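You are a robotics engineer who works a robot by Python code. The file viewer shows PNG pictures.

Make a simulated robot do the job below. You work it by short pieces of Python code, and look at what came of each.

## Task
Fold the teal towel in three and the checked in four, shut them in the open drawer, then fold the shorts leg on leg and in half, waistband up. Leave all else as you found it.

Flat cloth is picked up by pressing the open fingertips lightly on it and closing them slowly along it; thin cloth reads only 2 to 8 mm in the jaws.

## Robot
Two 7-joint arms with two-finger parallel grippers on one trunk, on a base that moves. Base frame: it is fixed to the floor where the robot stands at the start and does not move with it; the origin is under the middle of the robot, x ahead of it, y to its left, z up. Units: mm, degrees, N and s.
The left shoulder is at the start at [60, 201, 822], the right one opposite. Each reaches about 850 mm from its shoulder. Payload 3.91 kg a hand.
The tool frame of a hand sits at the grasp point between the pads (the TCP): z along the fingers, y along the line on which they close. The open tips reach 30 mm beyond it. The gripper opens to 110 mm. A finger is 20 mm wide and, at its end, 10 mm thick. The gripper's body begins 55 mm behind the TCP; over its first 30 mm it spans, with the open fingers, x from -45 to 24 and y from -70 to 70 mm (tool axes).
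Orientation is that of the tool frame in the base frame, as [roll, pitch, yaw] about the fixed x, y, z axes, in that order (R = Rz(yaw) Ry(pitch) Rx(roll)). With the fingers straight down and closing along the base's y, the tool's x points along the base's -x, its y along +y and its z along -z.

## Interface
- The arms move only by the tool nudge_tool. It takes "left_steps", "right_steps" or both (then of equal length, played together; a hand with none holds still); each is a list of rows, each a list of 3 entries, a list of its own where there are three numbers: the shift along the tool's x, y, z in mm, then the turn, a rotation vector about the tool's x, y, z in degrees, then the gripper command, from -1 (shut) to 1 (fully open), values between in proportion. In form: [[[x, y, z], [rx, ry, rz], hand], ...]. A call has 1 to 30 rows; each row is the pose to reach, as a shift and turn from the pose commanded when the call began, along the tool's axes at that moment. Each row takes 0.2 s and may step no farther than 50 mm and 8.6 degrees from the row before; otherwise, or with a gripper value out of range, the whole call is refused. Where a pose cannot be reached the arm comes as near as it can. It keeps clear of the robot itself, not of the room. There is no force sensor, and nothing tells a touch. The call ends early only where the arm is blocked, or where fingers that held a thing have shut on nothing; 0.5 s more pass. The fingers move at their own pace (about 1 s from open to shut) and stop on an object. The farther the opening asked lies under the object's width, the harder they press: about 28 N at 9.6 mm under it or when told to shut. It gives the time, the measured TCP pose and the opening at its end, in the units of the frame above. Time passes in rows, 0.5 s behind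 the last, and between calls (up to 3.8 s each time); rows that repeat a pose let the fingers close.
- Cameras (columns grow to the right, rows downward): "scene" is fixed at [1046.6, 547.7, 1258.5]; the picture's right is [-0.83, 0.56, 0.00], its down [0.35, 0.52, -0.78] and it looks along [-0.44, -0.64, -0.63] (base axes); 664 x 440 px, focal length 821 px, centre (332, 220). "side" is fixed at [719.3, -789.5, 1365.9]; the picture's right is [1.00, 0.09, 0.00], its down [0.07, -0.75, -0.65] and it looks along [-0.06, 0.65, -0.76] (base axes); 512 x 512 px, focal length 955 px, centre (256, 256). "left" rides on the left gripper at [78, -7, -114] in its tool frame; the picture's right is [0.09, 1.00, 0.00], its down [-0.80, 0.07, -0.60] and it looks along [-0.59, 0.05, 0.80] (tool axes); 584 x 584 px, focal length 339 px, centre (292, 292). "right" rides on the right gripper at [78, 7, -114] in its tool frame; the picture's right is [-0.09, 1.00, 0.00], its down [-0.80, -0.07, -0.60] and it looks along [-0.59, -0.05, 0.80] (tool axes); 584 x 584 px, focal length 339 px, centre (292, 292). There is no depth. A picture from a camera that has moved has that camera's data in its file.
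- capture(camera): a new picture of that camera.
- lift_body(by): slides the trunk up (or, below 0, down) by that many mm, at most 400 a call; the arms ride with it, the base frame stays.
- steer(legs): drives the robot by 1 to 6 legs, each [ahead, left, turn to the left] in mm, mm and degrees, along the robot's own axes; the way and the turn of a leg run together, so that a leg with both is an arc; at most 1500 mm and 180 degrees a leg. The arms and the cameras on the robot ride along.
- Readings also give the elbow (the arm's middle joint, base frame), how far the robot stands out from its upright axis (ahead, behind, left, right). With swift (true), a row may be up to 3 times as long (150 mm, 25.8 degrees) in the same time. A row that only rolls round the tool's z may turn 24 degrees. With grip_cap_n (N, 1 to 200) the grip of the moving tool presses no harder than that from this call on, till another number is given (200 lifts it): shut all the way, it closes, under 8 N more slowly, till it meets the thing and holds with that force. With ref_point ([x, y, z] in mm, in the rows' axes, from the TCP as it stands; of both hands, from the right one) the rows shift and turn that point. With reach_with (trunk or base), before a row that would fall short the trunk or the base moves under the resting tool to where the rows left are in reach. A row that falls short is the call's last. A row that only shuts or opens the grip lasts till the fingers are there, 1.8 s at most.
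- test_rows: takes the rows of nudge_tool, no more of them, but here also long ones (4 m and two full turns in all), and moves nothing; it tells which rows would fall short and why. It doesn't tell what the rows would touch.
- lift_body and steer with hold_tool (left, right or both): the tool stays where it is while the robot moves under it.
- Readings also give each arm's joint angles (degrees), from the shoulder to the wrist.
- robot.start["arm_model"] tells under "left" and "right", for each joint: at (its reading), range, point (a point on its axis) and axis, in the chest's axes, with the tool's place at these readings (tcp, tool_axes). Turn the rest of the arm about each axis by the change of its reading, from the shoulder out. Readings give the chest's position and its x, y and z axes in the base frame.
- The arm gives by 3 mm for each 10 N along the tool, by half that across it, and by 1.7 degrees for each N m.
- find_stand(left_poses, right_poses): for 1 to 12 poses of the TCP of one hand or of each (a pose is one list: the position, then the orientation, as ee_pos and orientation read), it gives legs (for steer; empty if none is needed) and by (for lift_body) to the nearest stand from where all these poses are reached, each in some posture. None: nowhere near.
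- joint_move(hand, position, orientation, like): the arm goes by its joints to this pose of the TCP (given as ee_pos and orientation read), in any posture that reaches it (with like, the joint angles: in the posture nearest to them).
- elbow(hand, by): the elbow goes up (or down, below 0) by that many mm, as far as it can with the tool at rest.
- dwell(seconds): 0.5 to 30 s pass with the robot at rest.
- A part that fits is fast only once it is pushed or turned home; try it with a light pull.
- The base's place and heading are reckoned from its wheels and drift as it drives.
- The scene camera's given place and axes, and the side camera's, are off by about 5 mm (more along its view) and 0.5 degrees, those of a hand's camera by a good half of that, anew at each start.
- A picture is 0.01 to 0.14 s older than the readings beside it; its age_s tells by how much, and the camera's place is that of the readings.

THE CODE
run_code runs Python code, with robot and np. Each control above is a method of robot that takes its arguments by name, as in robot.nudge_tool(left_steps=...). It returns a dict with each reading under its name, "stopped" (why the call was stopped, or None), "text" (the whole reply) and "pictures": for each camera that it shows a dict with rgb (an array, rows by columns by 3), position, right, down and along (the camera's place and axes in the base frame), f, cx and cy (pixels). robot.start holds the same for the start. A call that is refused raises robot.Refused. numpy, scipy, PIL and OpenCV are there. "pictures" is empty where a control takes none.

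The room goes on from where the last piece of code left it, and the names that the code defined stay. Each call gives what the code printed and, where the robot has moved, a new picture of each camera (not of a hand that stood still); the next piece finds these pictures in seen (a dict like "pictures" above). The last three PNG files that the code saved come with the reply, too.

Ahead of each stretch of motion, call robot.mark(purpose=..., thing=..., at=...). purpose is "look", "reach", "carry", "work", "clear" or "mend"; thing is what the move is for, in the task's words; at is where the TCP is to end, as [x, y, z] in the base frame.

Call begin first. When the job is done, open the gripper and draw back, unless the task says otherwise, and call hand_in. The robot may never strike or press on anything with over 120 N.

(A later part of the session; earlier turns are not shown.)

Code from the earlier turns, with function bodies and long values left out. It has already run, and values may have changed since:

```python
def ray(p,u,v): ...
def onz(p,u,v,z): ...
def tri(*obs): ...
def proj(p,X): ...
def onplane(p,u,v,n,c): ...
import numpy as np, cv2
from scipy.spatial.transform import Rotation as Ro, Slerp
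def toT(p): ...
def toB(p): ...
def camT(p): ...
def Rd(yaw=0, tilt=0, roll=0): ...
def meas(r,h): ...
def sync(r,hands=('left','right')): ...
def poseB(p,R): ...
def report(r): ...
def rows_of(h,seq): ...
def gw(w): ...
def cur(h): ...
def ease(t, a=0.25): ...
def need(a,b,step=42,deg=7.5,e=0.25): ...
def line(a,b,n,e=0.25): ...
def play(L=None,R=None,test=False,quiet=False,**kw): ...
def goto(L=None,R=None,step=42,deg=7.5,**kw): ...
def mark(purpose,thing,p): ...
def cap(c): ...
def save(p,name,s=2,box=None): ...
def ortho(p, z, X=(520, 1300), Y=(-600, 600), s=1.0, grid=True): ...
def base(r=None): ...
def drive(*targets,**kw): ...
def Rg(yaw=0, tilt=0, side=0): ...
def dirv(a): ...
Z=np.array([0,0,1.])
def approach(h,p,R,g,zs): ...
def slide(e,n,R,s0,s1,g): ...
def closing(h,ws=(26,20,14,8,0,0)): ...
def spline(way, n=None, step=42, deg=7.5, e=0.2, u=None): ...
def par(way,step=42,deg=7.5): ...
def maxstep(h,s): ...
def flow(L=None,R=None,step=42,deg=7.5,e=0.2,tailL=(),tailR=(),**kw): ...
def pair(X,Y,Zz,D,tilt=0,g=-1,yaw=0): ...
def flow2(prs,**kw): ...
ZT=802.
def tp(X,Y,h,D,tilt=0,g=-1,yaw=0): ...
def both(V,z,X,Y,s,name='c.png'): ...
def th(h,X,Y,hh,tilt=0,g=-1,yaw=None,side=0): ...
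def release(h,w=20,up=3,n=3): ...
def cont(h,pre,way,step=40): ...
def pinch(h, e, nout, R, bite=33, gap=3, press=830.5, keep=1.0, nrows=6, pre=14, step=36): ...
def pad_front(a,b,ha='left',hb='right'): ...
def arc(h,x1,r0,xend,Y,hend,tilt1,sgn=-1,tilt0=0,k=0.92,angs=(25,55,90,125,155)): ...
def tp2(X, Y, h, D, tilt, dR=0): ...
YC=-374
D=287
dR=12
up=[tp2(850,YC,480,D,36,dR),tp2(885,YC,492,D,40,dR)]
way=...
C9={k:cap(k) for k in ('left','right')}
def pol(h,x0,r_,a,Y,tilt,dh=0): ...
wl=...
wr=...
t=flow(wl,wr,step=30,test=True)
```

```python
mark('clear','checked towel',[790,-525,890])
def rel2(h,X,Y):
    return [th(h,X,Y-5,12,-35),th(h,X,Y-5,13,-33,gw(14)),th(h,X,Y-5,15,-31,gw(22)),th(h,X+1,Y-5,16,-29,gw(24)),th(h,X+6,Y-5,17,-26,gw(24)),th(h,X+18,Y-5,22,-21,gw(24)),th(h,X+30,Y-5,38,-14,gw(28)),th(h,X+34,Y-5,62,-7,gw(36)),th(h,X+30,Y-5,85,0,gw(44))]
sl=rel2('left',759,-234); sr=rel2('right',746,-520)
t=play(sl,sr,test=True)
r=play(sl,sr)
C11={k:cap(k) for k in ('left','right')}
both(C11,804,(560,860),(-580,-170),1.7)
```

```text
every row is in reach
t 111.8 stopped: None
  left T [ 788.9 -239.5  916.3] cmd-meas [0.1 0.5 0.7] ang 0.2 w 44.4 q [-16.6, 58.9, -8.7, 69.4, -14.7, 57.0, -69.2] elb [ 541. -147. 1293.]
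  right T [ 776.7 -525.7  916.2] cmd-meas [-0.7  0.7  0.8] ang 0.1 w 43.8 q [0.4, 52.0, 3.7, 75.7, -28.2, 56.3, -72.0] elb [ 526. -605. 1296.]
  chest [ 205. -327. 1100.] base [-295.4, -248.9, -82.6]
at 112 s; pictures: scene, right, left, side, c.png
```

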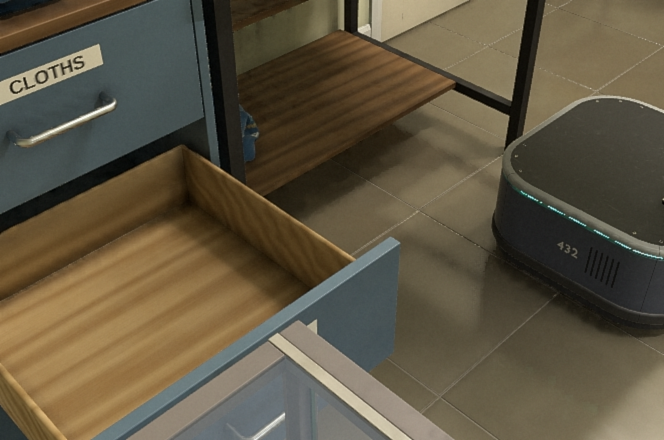

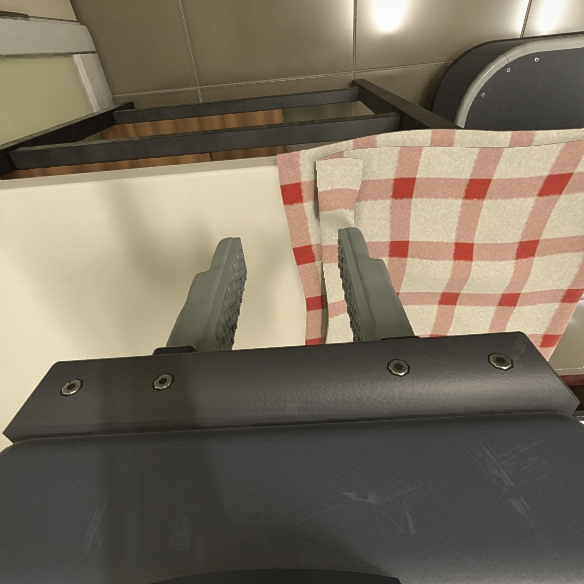

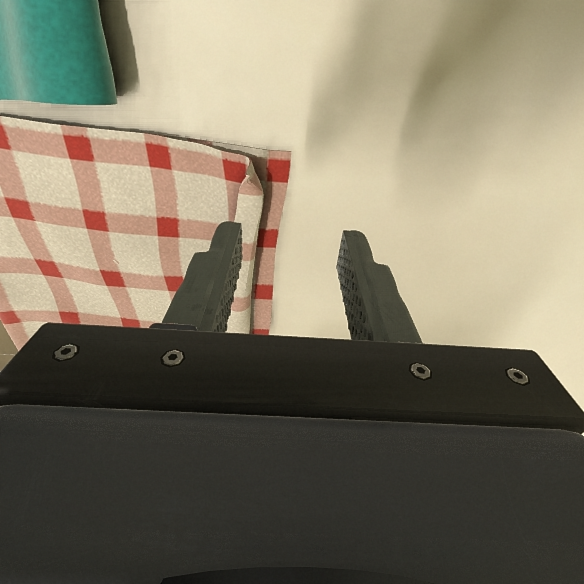

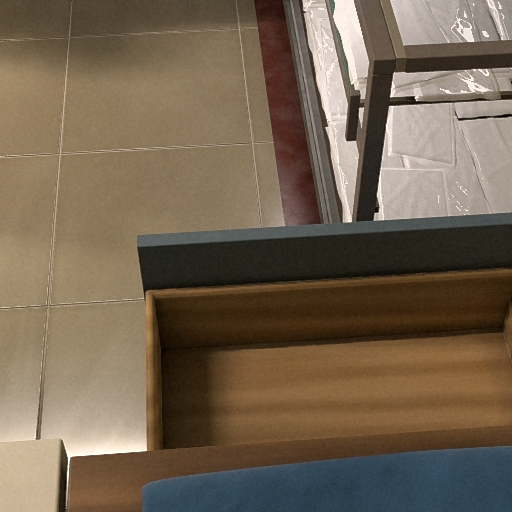

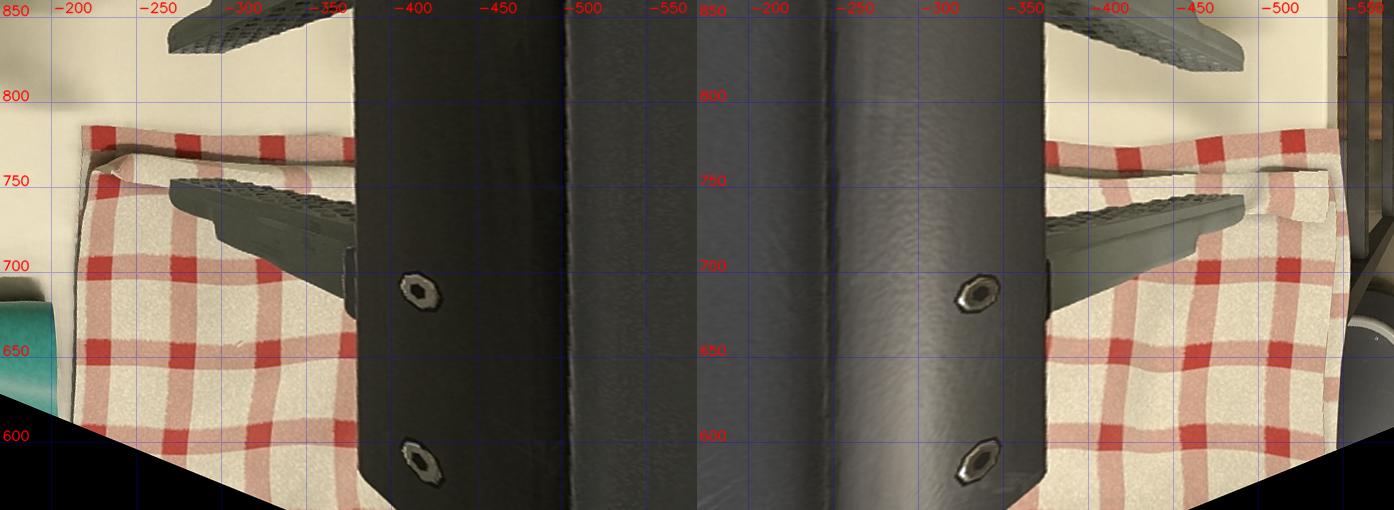

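```python
save(C11['right'],'a.png',6,(265,125,425,345))
save(C11['left'],'b.png',6,(170,125,310,345))
```

```text
at 112 s; pictures: a.png, b.png
```

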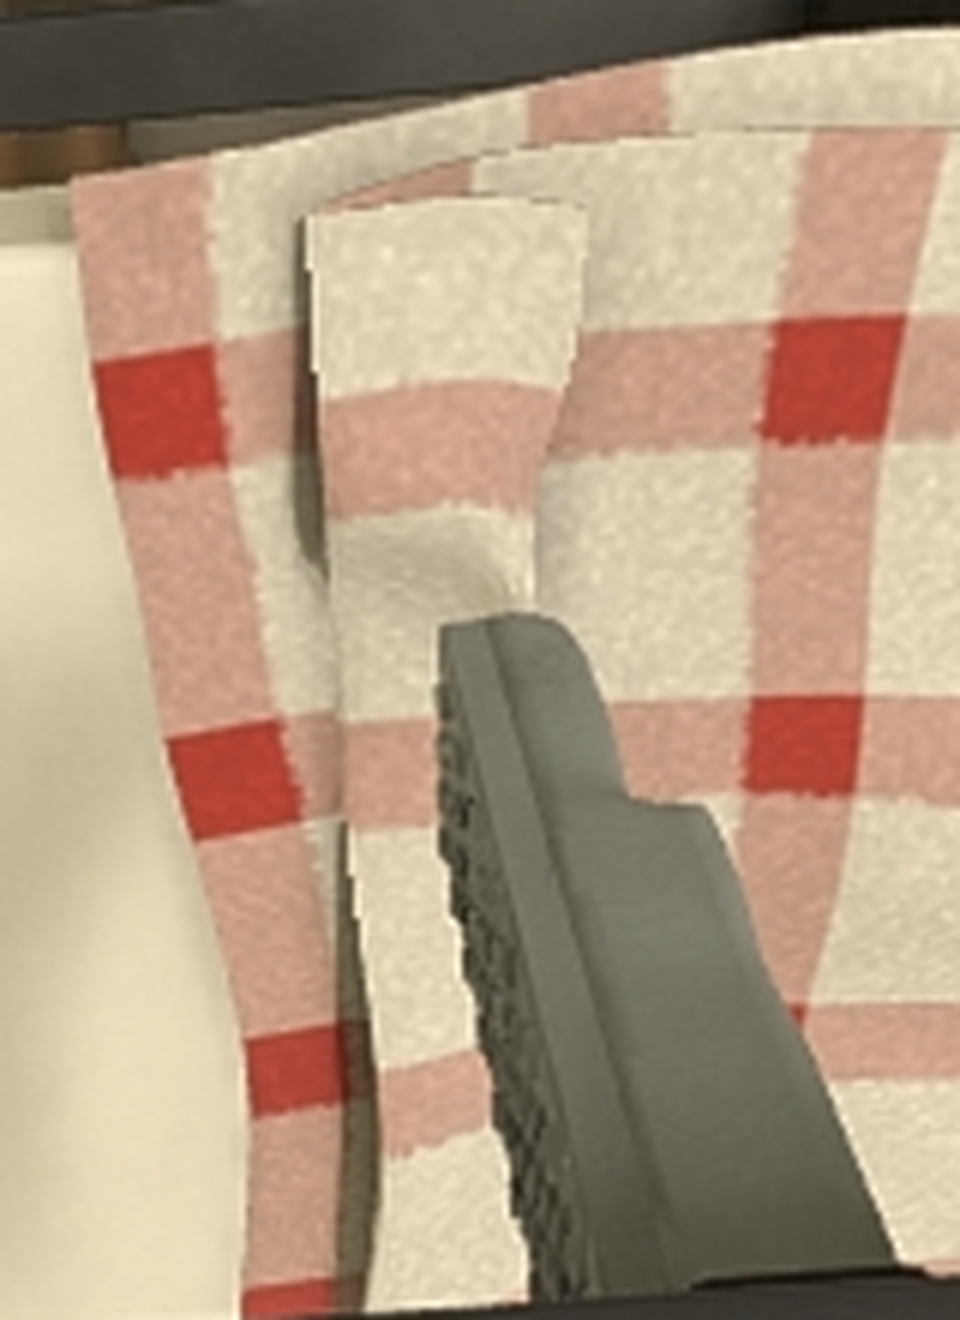

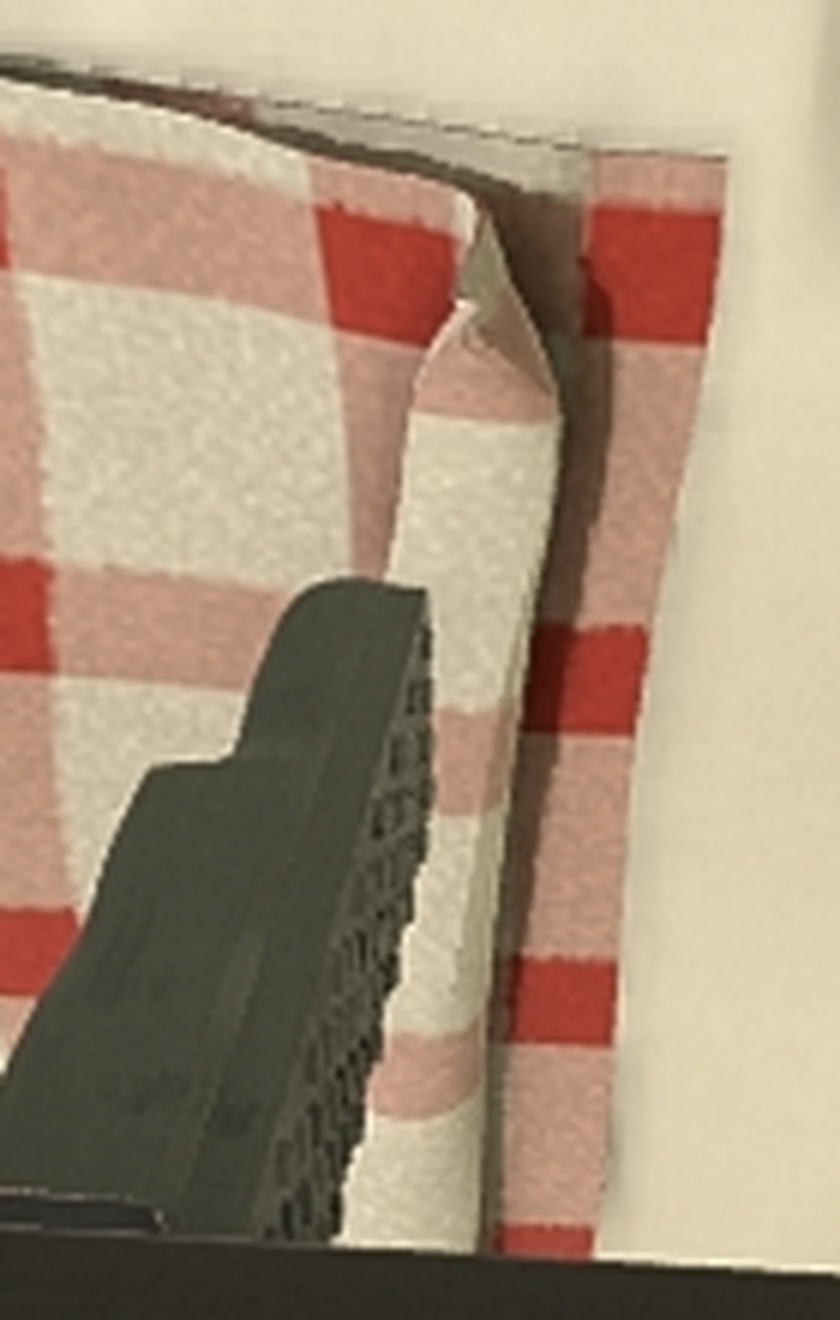

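```python
mark('mend','checked towel, turned-back hem',[757,-516,846])
r=flow([th('left',768,-250,14,0,gw(80))],[th('right',756,-516,14,0,gw(80))],step=30)
C12={k:cap(k) for k in ('left','right')}
save(C12['right'],'a.png',4,(170,130,440,345))
save(C12['left'],'b.png',4,(150,130,420,345))
```

```text
rows 4
t 113.1 stopped: None
  left T [ 768.1 -249.9  845.5] cmd-meas [-0.1 -0.1  0.5] ang 0.1 w 79.6 q [-16.0, 64.6, -9.1, 74.2, -15.7, 46.8, -66.4] elb [ 558. -158. 1266.]
  right T [ 756.6 -516.4  844.8] cmd-meas [-0.6  0.4  1.2] ang 0.1 w 80.1 q [1.0, 57.7, 1.5, 80.5, -30.6, 46.0, -68.4] elb [ 545. -598. 1269.]
  chest [ 205. -327. 1100.] base [-295.4, -248.9, -82.6]
at 113 s; pictures: scene, right, left, side, a.png, b.png
```

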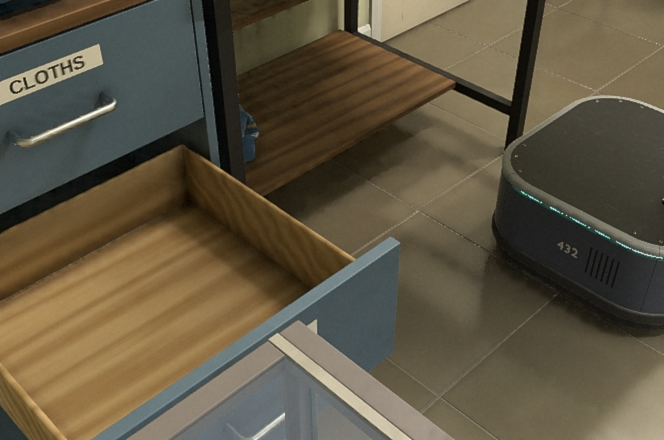

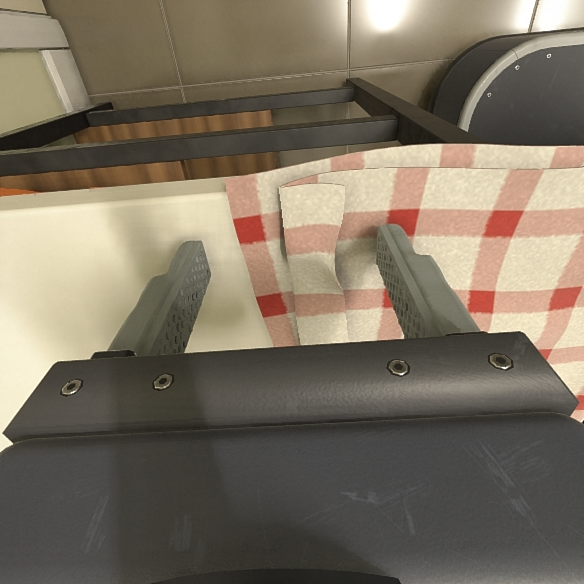

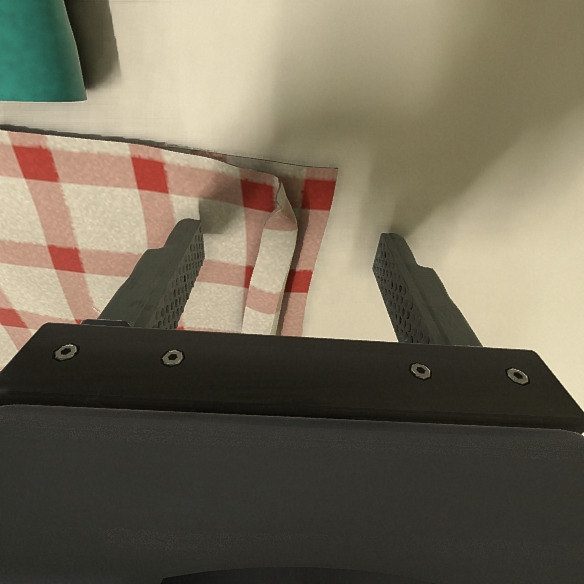

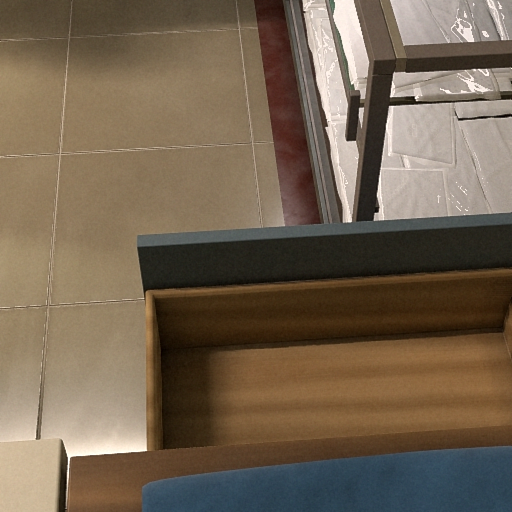

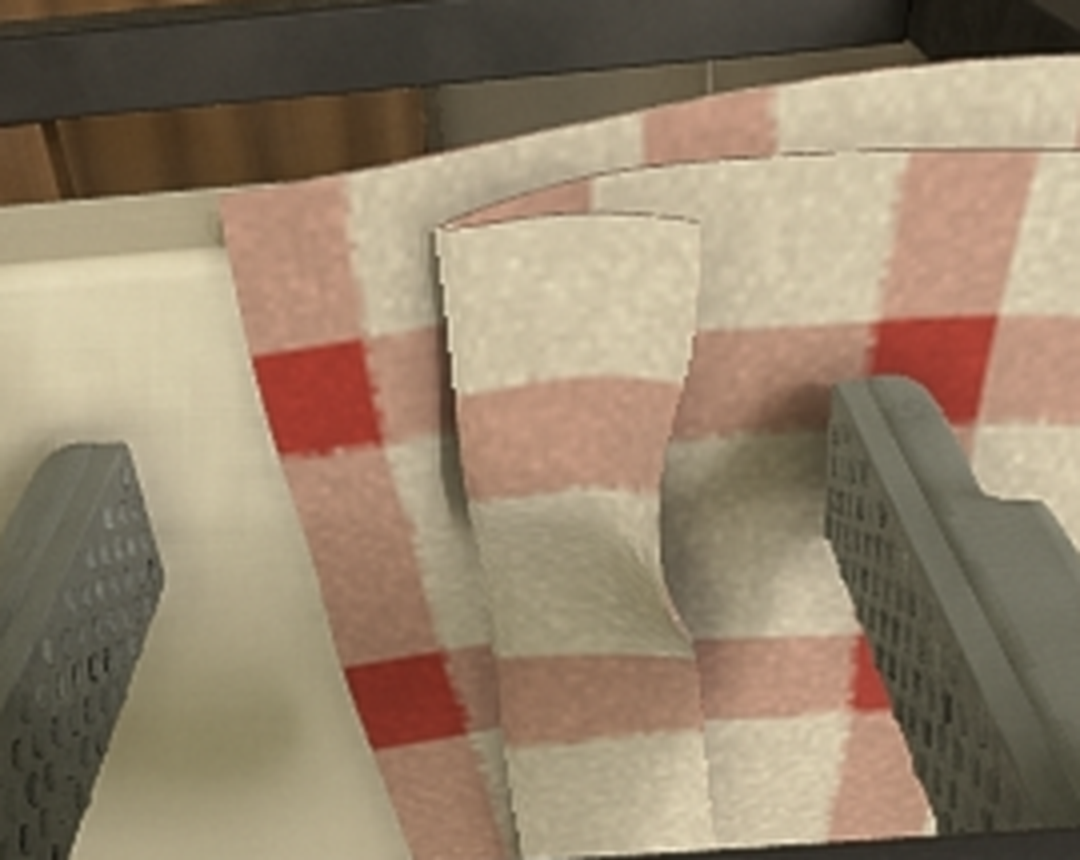

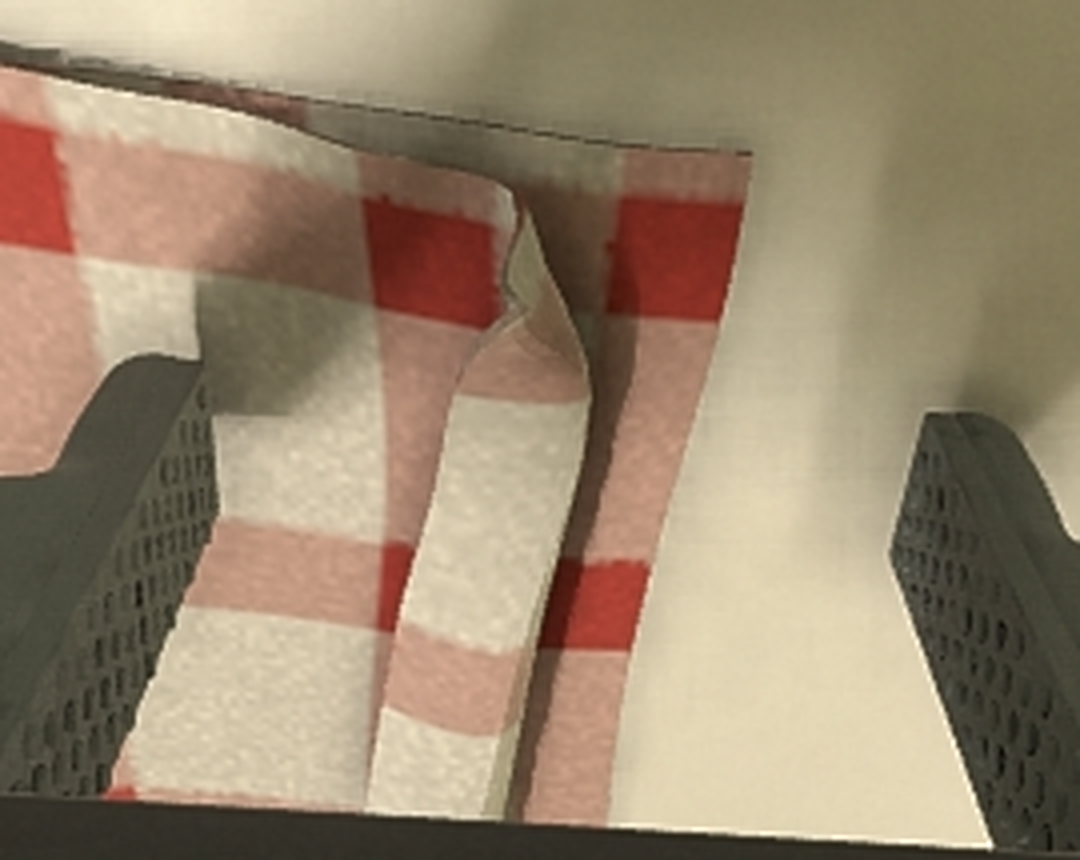

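```python
def z6(x0,y0,s): return lambda u,v:(x0+u/s,y0+v/s)
a=z6(265,125,6); b=z6(170,130,4)
for n,p,q in (('hem corner',(586,207),(701,220)),('hem stripe1 outer',(562,388),(686,382)),('hem stripe1 inner',(535,505),(661,492)),('hem fold',(305,216),(436,231)),('flap red',(778,320),(877,318)),('flap red2',(905,316),(997,316)),('bottom red',(215,347),(361,340)),('bottom red2',(93,365),(252,357))):
    print(n,tri((C11['right'],*a(*p)),(C12['right'],*b(*q))))
a=z6(170,125,6); b=z6(150,130,4)
for n,p,q in (('hem stripe1 inner',(411,412),(454,394)),('hem fold',(558,422),(590,401)),('corner',(462,304),(520,312)),('flap red',(318,205),(363,198)),('flap red2',(334,326),(375,303)),('bottom red',(722,210),(744,203)),('bottom red2',(706,344),(719,322))):
    print(n,tri((C11['left'],*a(*p)),(C12['left'],*b(*q))))
```

```text
hem corner (array([ 728.9, -538. ,  799.9]), [0.0, 0.0])
hem stripe1 outer (array([ 731.4, -519.5,  804.3]), [0.3, 0.3])
hem stripe1 inner (array([ 735.8, -510.4,  815. ]), [0.3, 0.3])
hem fold (array([ 759.8, -541.5,  806.2]), [0.1, 0.1])
flap red (array([ 706.8, -523.5,  799.3]), [0.1, 0.1])
flap red2 (array([ 693.1, -523.6,  801.8]), [0.1, 0.1])
bottom red (array([ 770.6, -527.5,  802.9]), [0.3, 0.3])
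bottom red2 (array([ 784.4, -526.6,  803. ]), [0.2, 0.2])
hem stripe1 inner (array([ 753.7, -246.3,  808.7]), [0.2, 0.2])
hem fold (array([ 770. , -245.8,  808.8]), [0.3, 0.3])
corner (array([ 760.9, -228.5,  824.8]), [0.2, 0.2])
flap red (array([ 739.7, -232.1,  783.4]), [0.1, 0.1])
flap red2 (array([ 741.4, -245.6,  784.7]), [0.1, 0.1])
bottom red (array([ 786.5, -224.3,  797.4]), [0.5, 0.5])
bottom red2 (array([ 786. , -239.7,  796.3]), [0.4, 0.4])
at 113 s; pictures: none, as the robot has not moved
```

```python
def tz(h,X,Y,z,w): return (np.array([X,Y,z],float),Rg(-90 if h=='left' else 90),gw(w))
sl=[tz('left',768,-243,840,80),tz('left',769,-240,836.5,80)]+[tz('left',769+d,-240,z,80) for d,z in ((6,836.5),(14,836.5),(23,836.5),(32,836),(42,835.5),(52,835),(62,835),(70,836),(76,846),(78,862))]
sr=[tz('right',756,-508,840,80),tz('right',757,-503,836.5,80)]+[tz('right',757+d,-503,z,80) for d,z in ((7,836.5),(16,836.5),(27,836.5),(38,836.5),(49,836),(60,835.5),(71,835.5),(80,836.5),(86,846),(88,862))]
r=play(sl,sr)
C13={k:cap(k) for k in ('left','right')}
both(C13,803,(640,860),(-580,-170),1.7)
```

```text
t 116.0 stopped: None
  left T [ 847.2 -239.9  861.3] cmd-meas [-0.2 -0.1  0.7] ang 0.2 w 79.6 q [-11.5, 73.3, -6.8, 48.8, -14.9, 62.1, -72.6] elb [ 581. -156. 1214.]
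  right T [ 846.  -503.4  861.8] cmd-meas [-1.   0.4  0.2] ang 0.1 w 80.1 q [0.1, 69.1, 4.6, 52.1, -27.7, 62.3, -75.2] elb [ 576. -574. 1214.]
  chest [ 206. -327. 1100.] base [-295.4, -248.9, -82.6]
at 116 s; pictures: scene, right, left, side, c.png
```

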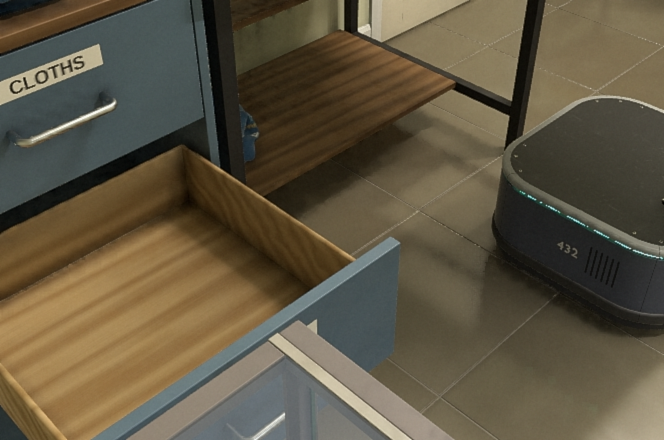

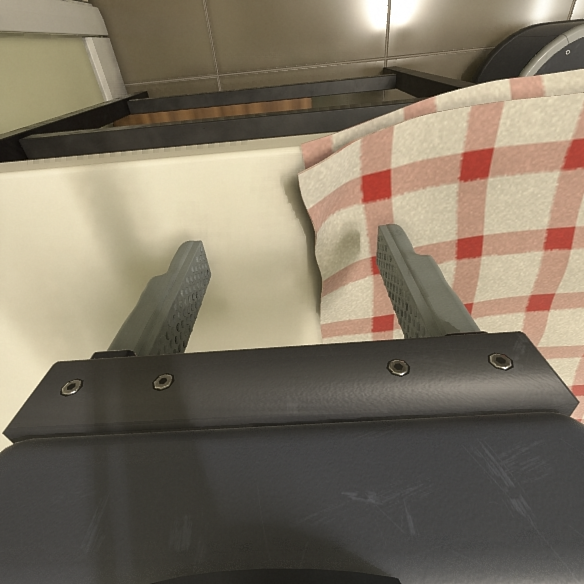

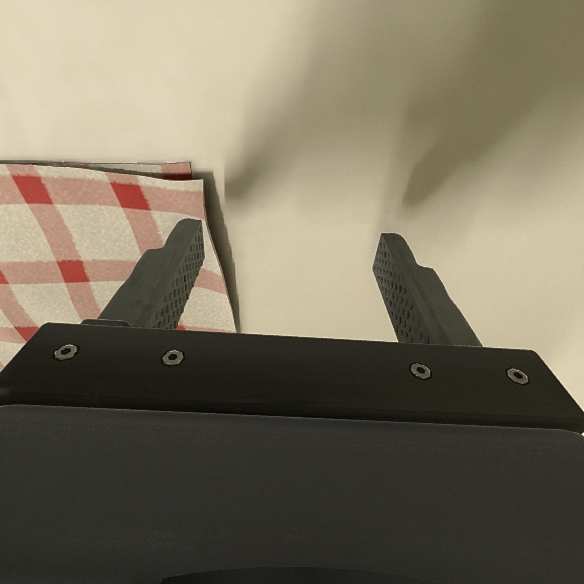

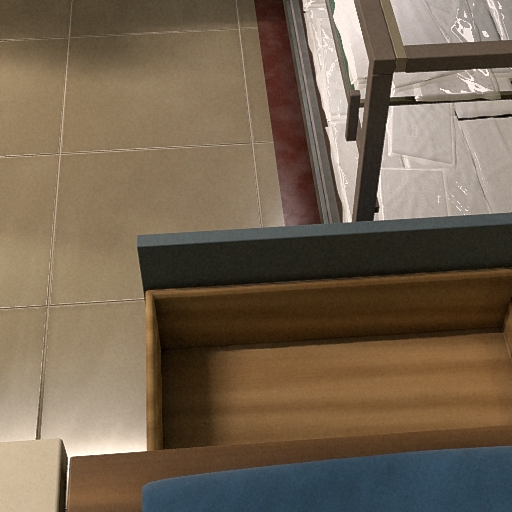

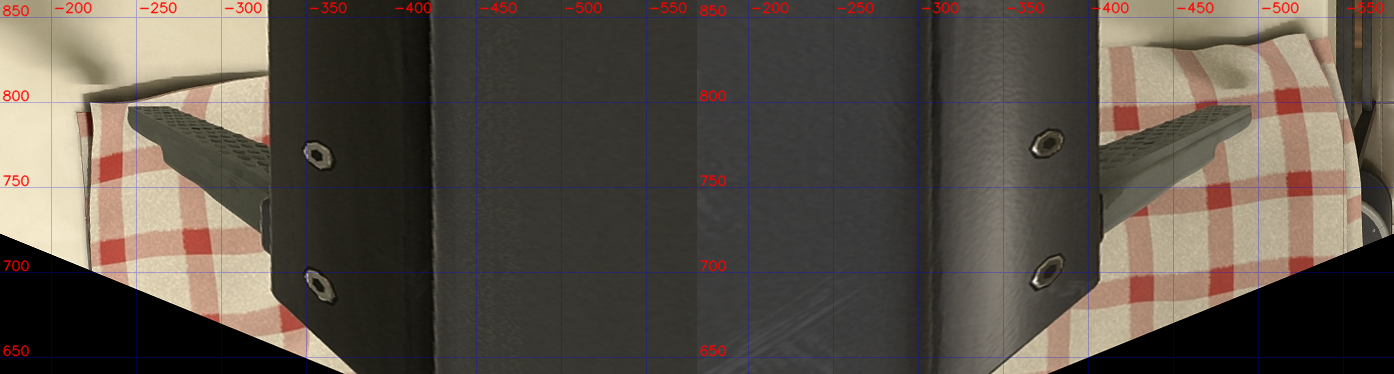

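```python
def thq(X,Y,hh,yaw,side=0,tilt=0,g=-1):
    R=Ro.from_euler('z',yaw,degrees=True).as_matrix()@Rg(0,tilt,side)
    return (np.array([X,Y,ZT+hh])-30*R[:,2],R,g)
g47=gw(47)
wl=[thq(720,-330,110,-45,g=gw(60)),thq(622,-530,100,7,g=g47)]
wr=[thq(840,-510,100,50,g=gw(60)),thq(815,-510,100,7,g=g47)]
flow(wl,wr,test=True)
wl2=wl+[thq(622,-530,0,7),thq(600,-400,150,7),thq(585,-270,10,7,side=-30)]
wr2=wr+[thq(815,-510,0,7),thq(795,-375,150,7),thq(778,-245,10,7,side=-30)]
flow(wl2,wr2,test=True)
```

```text
rows 17
every row is in reach
rows 38
every row is in reach
at 116 s; pictures: scene, side
```

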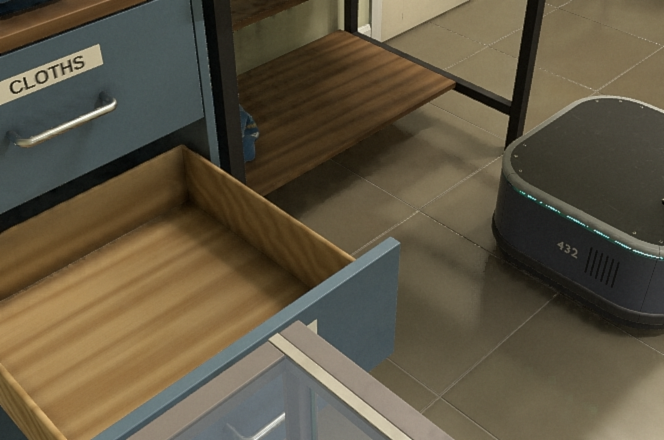

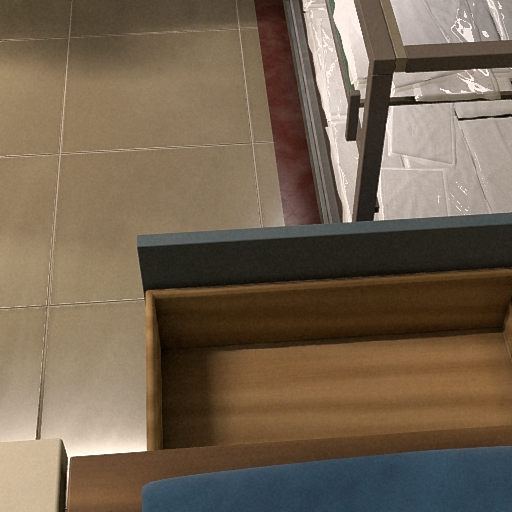

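```python
mark('reach','checked towel right edge',[815,-510,900])
r=flow([thq(740,-290,120,-55,g=gw(70)),thq(610,-390,170,-5,g=gw(56))],[thq(842,-510,90,60,g=gw(70)),thq(830,-520,130,20,g=gw(56))])
C14={k:cap(k) for k in ('left','right')}
both(C14,803,(500,900),(-600,-170),1.6)
```

```text
rows 15
t 119.7 stopped: None
  left T [ 610.  -390.8 1001.2] cmd-meas [0.  0.8 0.8] ang 0.0 w 57.4 q [-57.9, 47.7, -27.4, 93.6, 4.7, 54.5, 29.0] elb [ 396. -248. 1388.]
  right T [ 831.4 -520.7  961.3] cmd-meas [-1.4  0.7  0.7] ang 0.2 w 57.2 q [-7.2, 57.4, -7.7, 56.5, -14.7, 68.1, -11.7] elb [ 543. -560. 1285.]
  chest [ 205. -328. 1101.] base [-295.4, -248.9, -82.6]
at 120 s; pictures: scene, right, left, side, c.png
```

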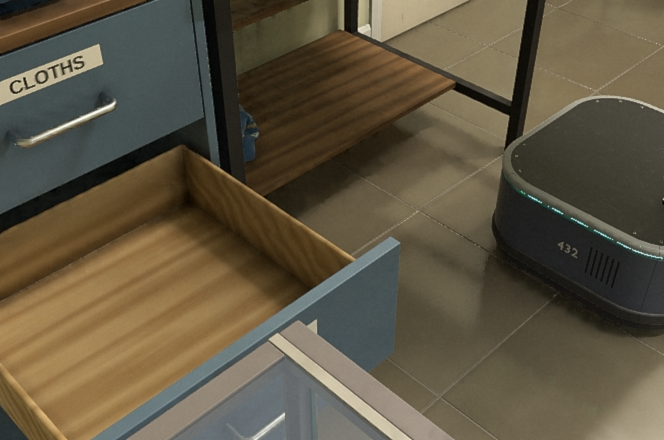

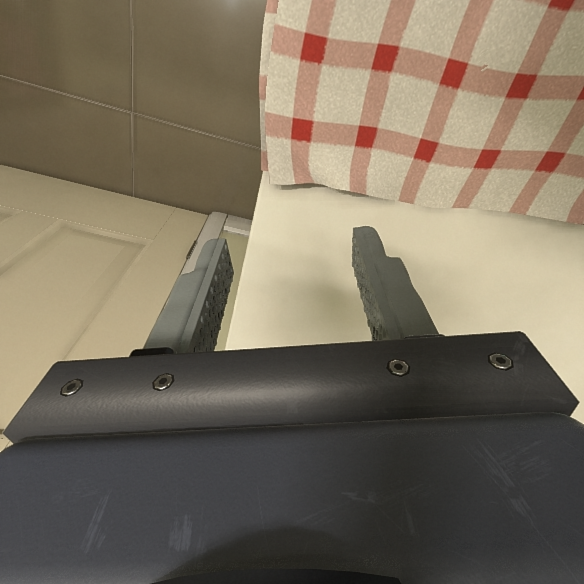

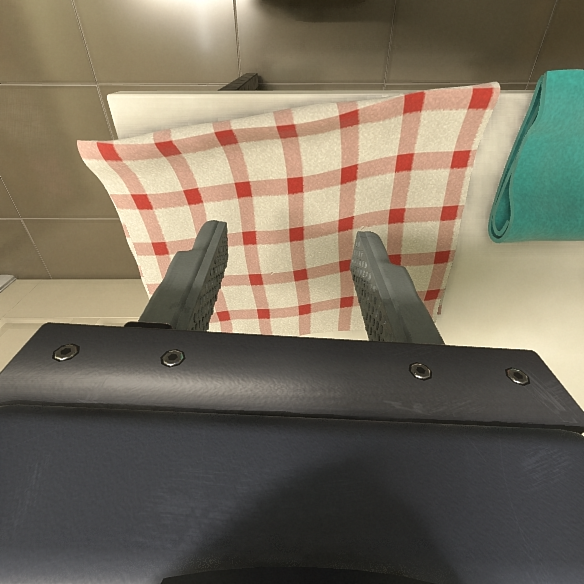

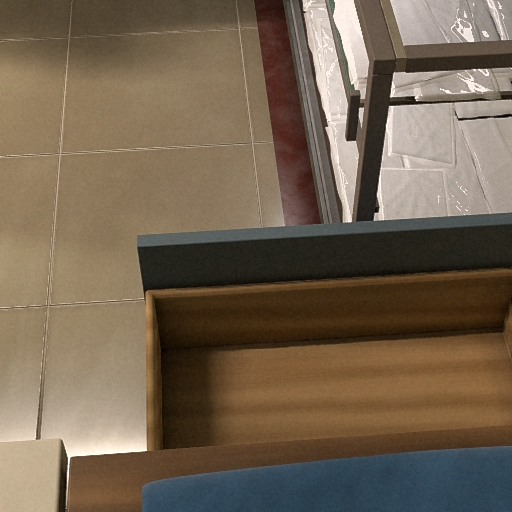

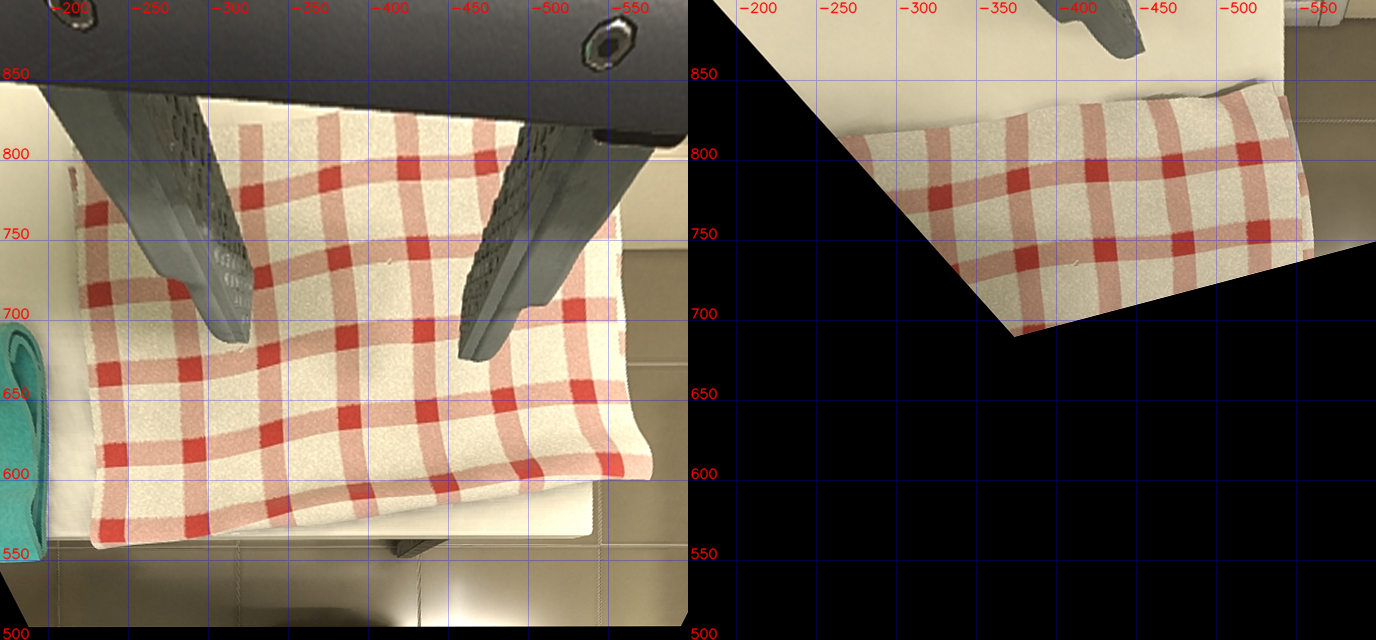

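```python
save(C14['left'],'a.png',4,(60,70,300,330))
print('table right edge',[onz(C14['left'],*uv,801) for uv in ((108,96),(119,138))],[onz(C14['right'],*uv,801) for uv in ((261,180),(227,345))])
print('front edge',[onz(C14['left'],*uv,801) for uv in ((120,94),(300,94),(520,93))])
for z in (801,810,820): print(z,[onz(C14['left'],*uv,z) for uv in ((77,141),(85,163),(108,190),(120,220),(135,265))])
print('far right',[onz(C14['right'],*uv,802) for uv in ((262,170),(270,184),(260,130),(266,130),(261,60),(270,60))])
def edge_grasp(X,yaw,Y0,Y1,t=30,w0=40,n=6,hpress=0.):
    # upper fingertip runs from Y0 to Y1 at table height while the jaws close
    R=Ro.from_euler('z',yaw,degrees=True).as_matrix()@Rg(0,0,t); u=R[:,1]
    out=[]
    for i in range(n+1):
        w=w0*(1-i/n); up=np.array([X,Y0+(Y1-Y0)*i/n,801+hpress])
        out.append((up-u*max(w,3)/2-30*R[:,2],R,gw(w)))
    return out
gL=edge_grasp(632,0,-532,-542,hpress=6); gR=edge_grasp(815,0,-522,-541,hpress=1)
def upz(s,d): return (s[0]+Z*d,s[1],s[2])
wl=[thq(625,-520,110,0,side=15,g=gw(44)),upz(gL[0],45)]; wr=[thq(822,-530,100,5,side=15,g=gw(44)),upz(gR[0],45)]
flow(wl,wr,test=True)
flow(wl+[gL[0],gL[-1],thq(615,-400,150,5),thq(595,-250,12,5,side=-35)],wr+[gR[0],gR[-1],thq(800,-390,150,5,tilt=8),thq(780,-240,12,5,side=-33,tilt=14)],test=True)
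```

```text
table right edge [array([ 567.4, -539.6,  801. ]), array([ 598.9, -540.2,  801. ])] [array([ 848.7, -542.3,  801. ]), array([1042.4, -541.5,  801. ])]
front edge [array([ 566. , -529.5,  801. ]), array([ 565.8, -385. ,  801. ]), array([ 564.8, -208.6,  801. ])]
801 [array([ 601.4, -577.3,  801. ]), array([ 619.8, -577. ,  801. ]), array([ 644.5, -564.3,  801. ]), array([ 674.8, -562.2,  801. ]), array([ 727.4, -561.7,  801. ])]
810 [array([ 599.4, -571.9,  810. ]), array([ 617.3, -571.7,  810. ]), array([ 641.2, -559.4,  810. ]), array([ 670.7, -557.3,  810. ]), array([ 721.8, -556.8,  810. ])]
820 [array([ 597.1, -566. ,  820. ]), array([ 614.5, -565.8,  820. ]), array([ 637.6, -553.9,  820. ]), array([ 666.1, -551.8,  820. ]), array([ 715.5, -551.4,  820. ])]
far right [array([ 840.4, -543.1,  802. ]), array([ 849.7, -534.5,  802. ]), array([ 812.2, -550.5,  802. ]), array([ 811.1, -546.2,  802. ]), array([ 769.9, -558.5,  802. ]), array([ 768.4, -552.7,  802. ])]
rows 8
left hand would fall short: row 8 (row 8: joint 4 at its end (1 is at the shoulder); short by 5.0 mm and 1.0 degrees; no clear posture reaches the last pose from here; it does with the base 100.0 mm ahead and 0.0 to the left; it does with the tool turned by [-11.0, 9.0, -5.0] degrees about the base axes; with reach_with the robot looks for a place from which the rows are in reach)
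rows 24
left hand would fall short: row 9, 10 (row 9: joint 4 at its end (1 is at the shoulder); short by 11.0 mm and 1.0 degrees; another posture of the arm reaches the last pose; with reach_with the robot looks for a place from which the rows are in reach)
at 120 s; pictures: scene, side, a.png
```

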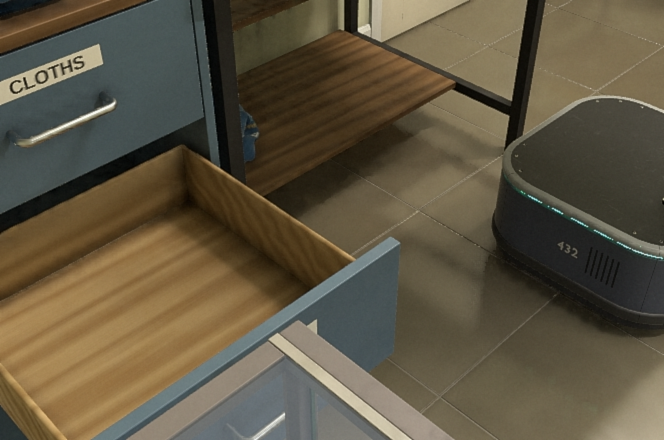

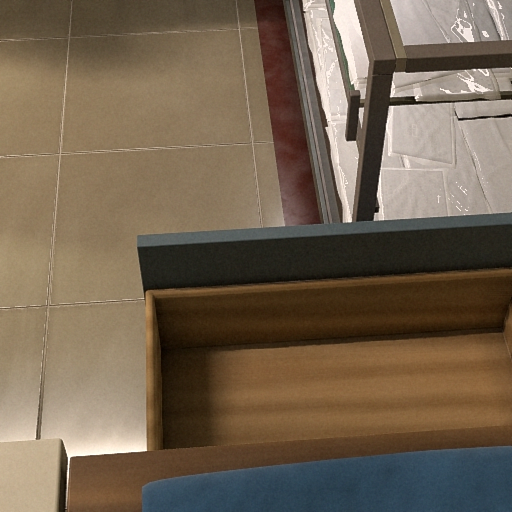

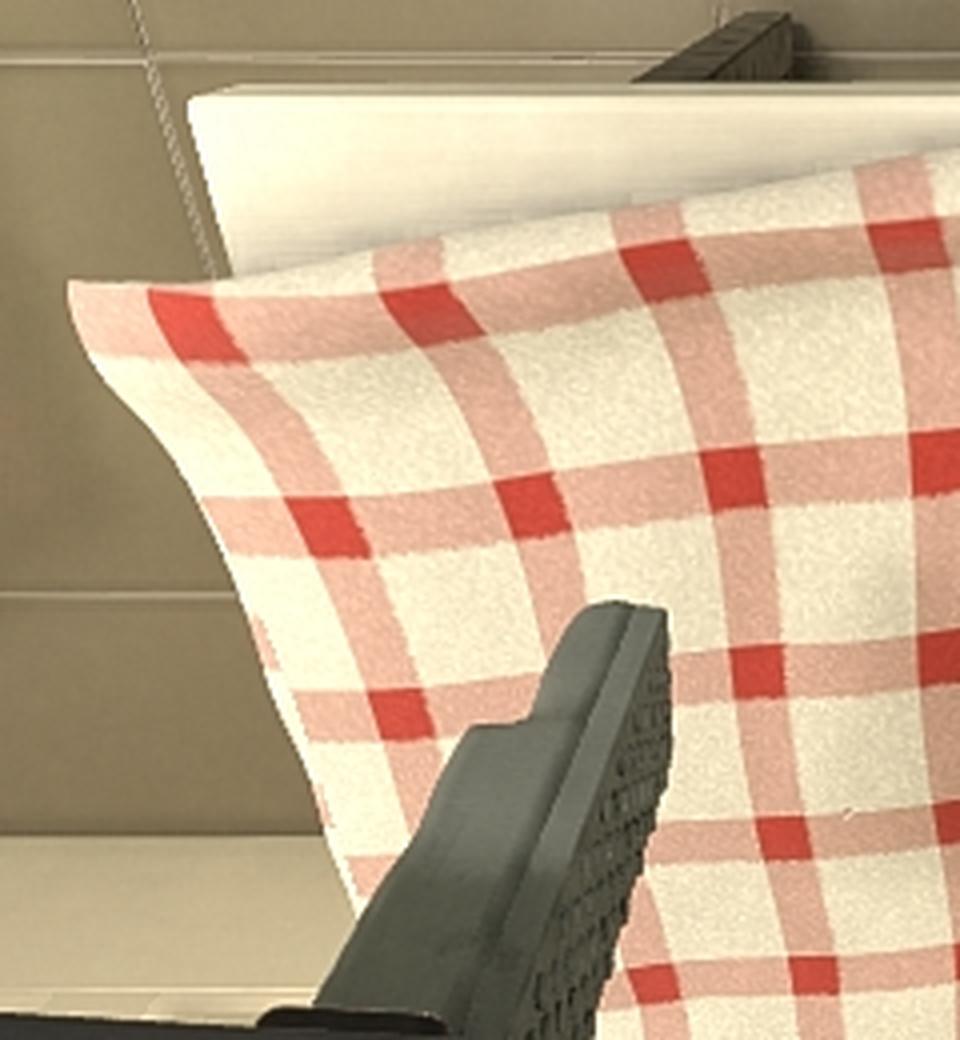

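```python
def edge_grasp(X,yaw,Y0,Y1,t=30,w0=46,n=7,h0=0.,h1=0.,tilt=0):
    R=Ro.from_euler('z',yaw,degrees=True).as_matrix()@Rg(0,tilt,t); u=R[:,1]
    out=[]
    for i in range(n+1):
        w=w0*(1-i/n); up=np.array([X,Y0+(Y1-Y0)*i/n,801+h0+(h1-h0)*i/n])
        out.append((up-u*max(w,3)/2-30*R[:,2],R,gw(w)))
    return out
gL=edge_grasp(627,0,-533,-541,t=24,tilt=8,h0=10,h1=4); gR=edge_grasp(820,0,-520,-541,t=28,h0=0,h1=0)
wl=[thq(622,-510,105,0,side=14,tilt=4,g=gw(50)),upz(gL[0],30)]; wr=[thq(824,-530,85,6,side=16,g=gw(50)),upz(gR[0],30)]
t=flow(wl+[gL[0],gL[-1],thq(615,-400,150,5),thq(595,-250,12,5,side=-35)],wr+[gR[0],gR[-1],thq(800,-390,150,5,tilt=8),thq(780,-240,12,5,side=-33,tilt=14)],test=True)
if 'every row' in t['text']:
    r=flow(wl,wr)
    C15={k:cap(k) for k in ('left','right')}
```

```text
rows 23
every row is in reach
rows 8
t 122.5 stopped: None
  left T [ 623.2 -566.2  859. ] cmd-meas [-0.4  0.1 -0.2] ang 0.3 w 45.5 q [-63.7, 96.7, -29.5, 36.5, 0.5, 81.3, 54.9] elb [ 411. -423. 1168.]
  right T [ 820.5 -555.2  846. ] cmd-meas [-0.5  0.8  0.7] ang 0.2 w 47.5 q [15.0, 66.2, 3.6, 55.7, 4.9, 60.1, -16.8] elb [ 558. -654. 1202.]
  chest [ 205. -329. 1101.] base [-295.4, -248.9, -82.6]
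at 123 s; pictures: scene, right, left, side
```

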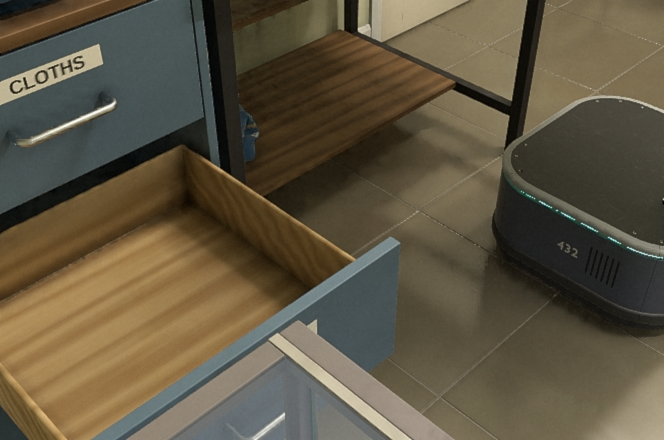

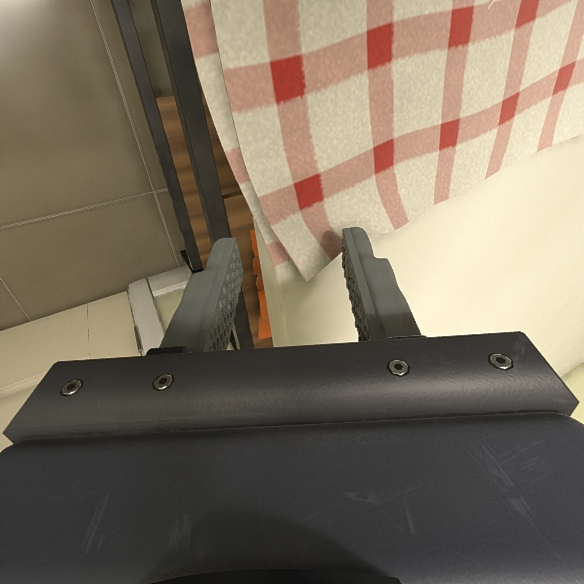

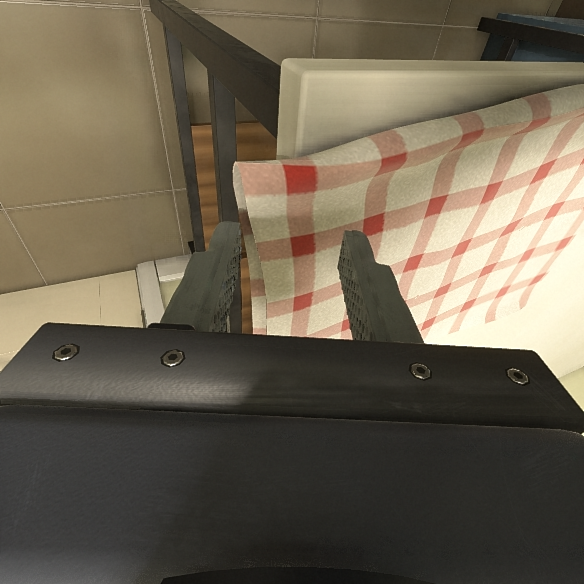

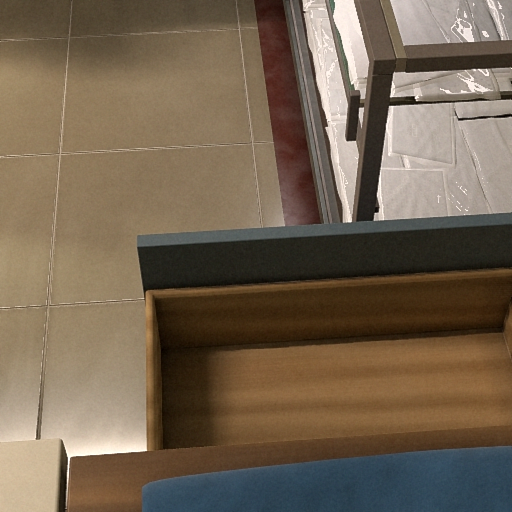

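```python
print(tri((C15['left'],286,165),(C14['left'],97.5,142.5)), onz(C15['left'],234,168,808),onz(C15['left'],250,260,802))
def down_close(g):
    return [upz(g[0],20),upz(g[0],9),upz(g[0],2),g[0]]+g[1:]+[upz(g[-1],0.3),upz(g[-1],0.0)]
r=play(down_close(gL),down_close(gR))
C16={k:cap(k) for k in ('left','right')}
save(C16['right'],'a.png',4,(190,130,400,345));save(C16['left'],'b.png',4,(190,130,400,345))
```

```text
(array([ 598.2, -552.8,  813.1]), [1.7, 1.7]) [ 597.8 -575.2  808. ] [ 657. -566.  802.]
t 125.2 stopped: None
  left T [ 622.5 -555.4  832. ] cmd-meas [ 0.4  1.  -0.5] ang 0.3 w 2.2 q [-63.4, 97.8, -29.2, 39.7, 0.4, 77.0, 55.3] elb [ 412. -425. 1161.]
  right T [ 821.5 -555.9  830. ] cmd-meas [-1.5 -0.5 -3.2] ang 0.5 w 5.9 q [15.8, 68.7, 3.8, 53.7, 5.1, 60.1, -17.6] elb [ 562. -655. 1188.]
  chest [ 204. -329. 1101.] base [-295.4, -248.9, -82.7]
at 125 s; pictures: scene, right, left, side, a.png, b.png
```

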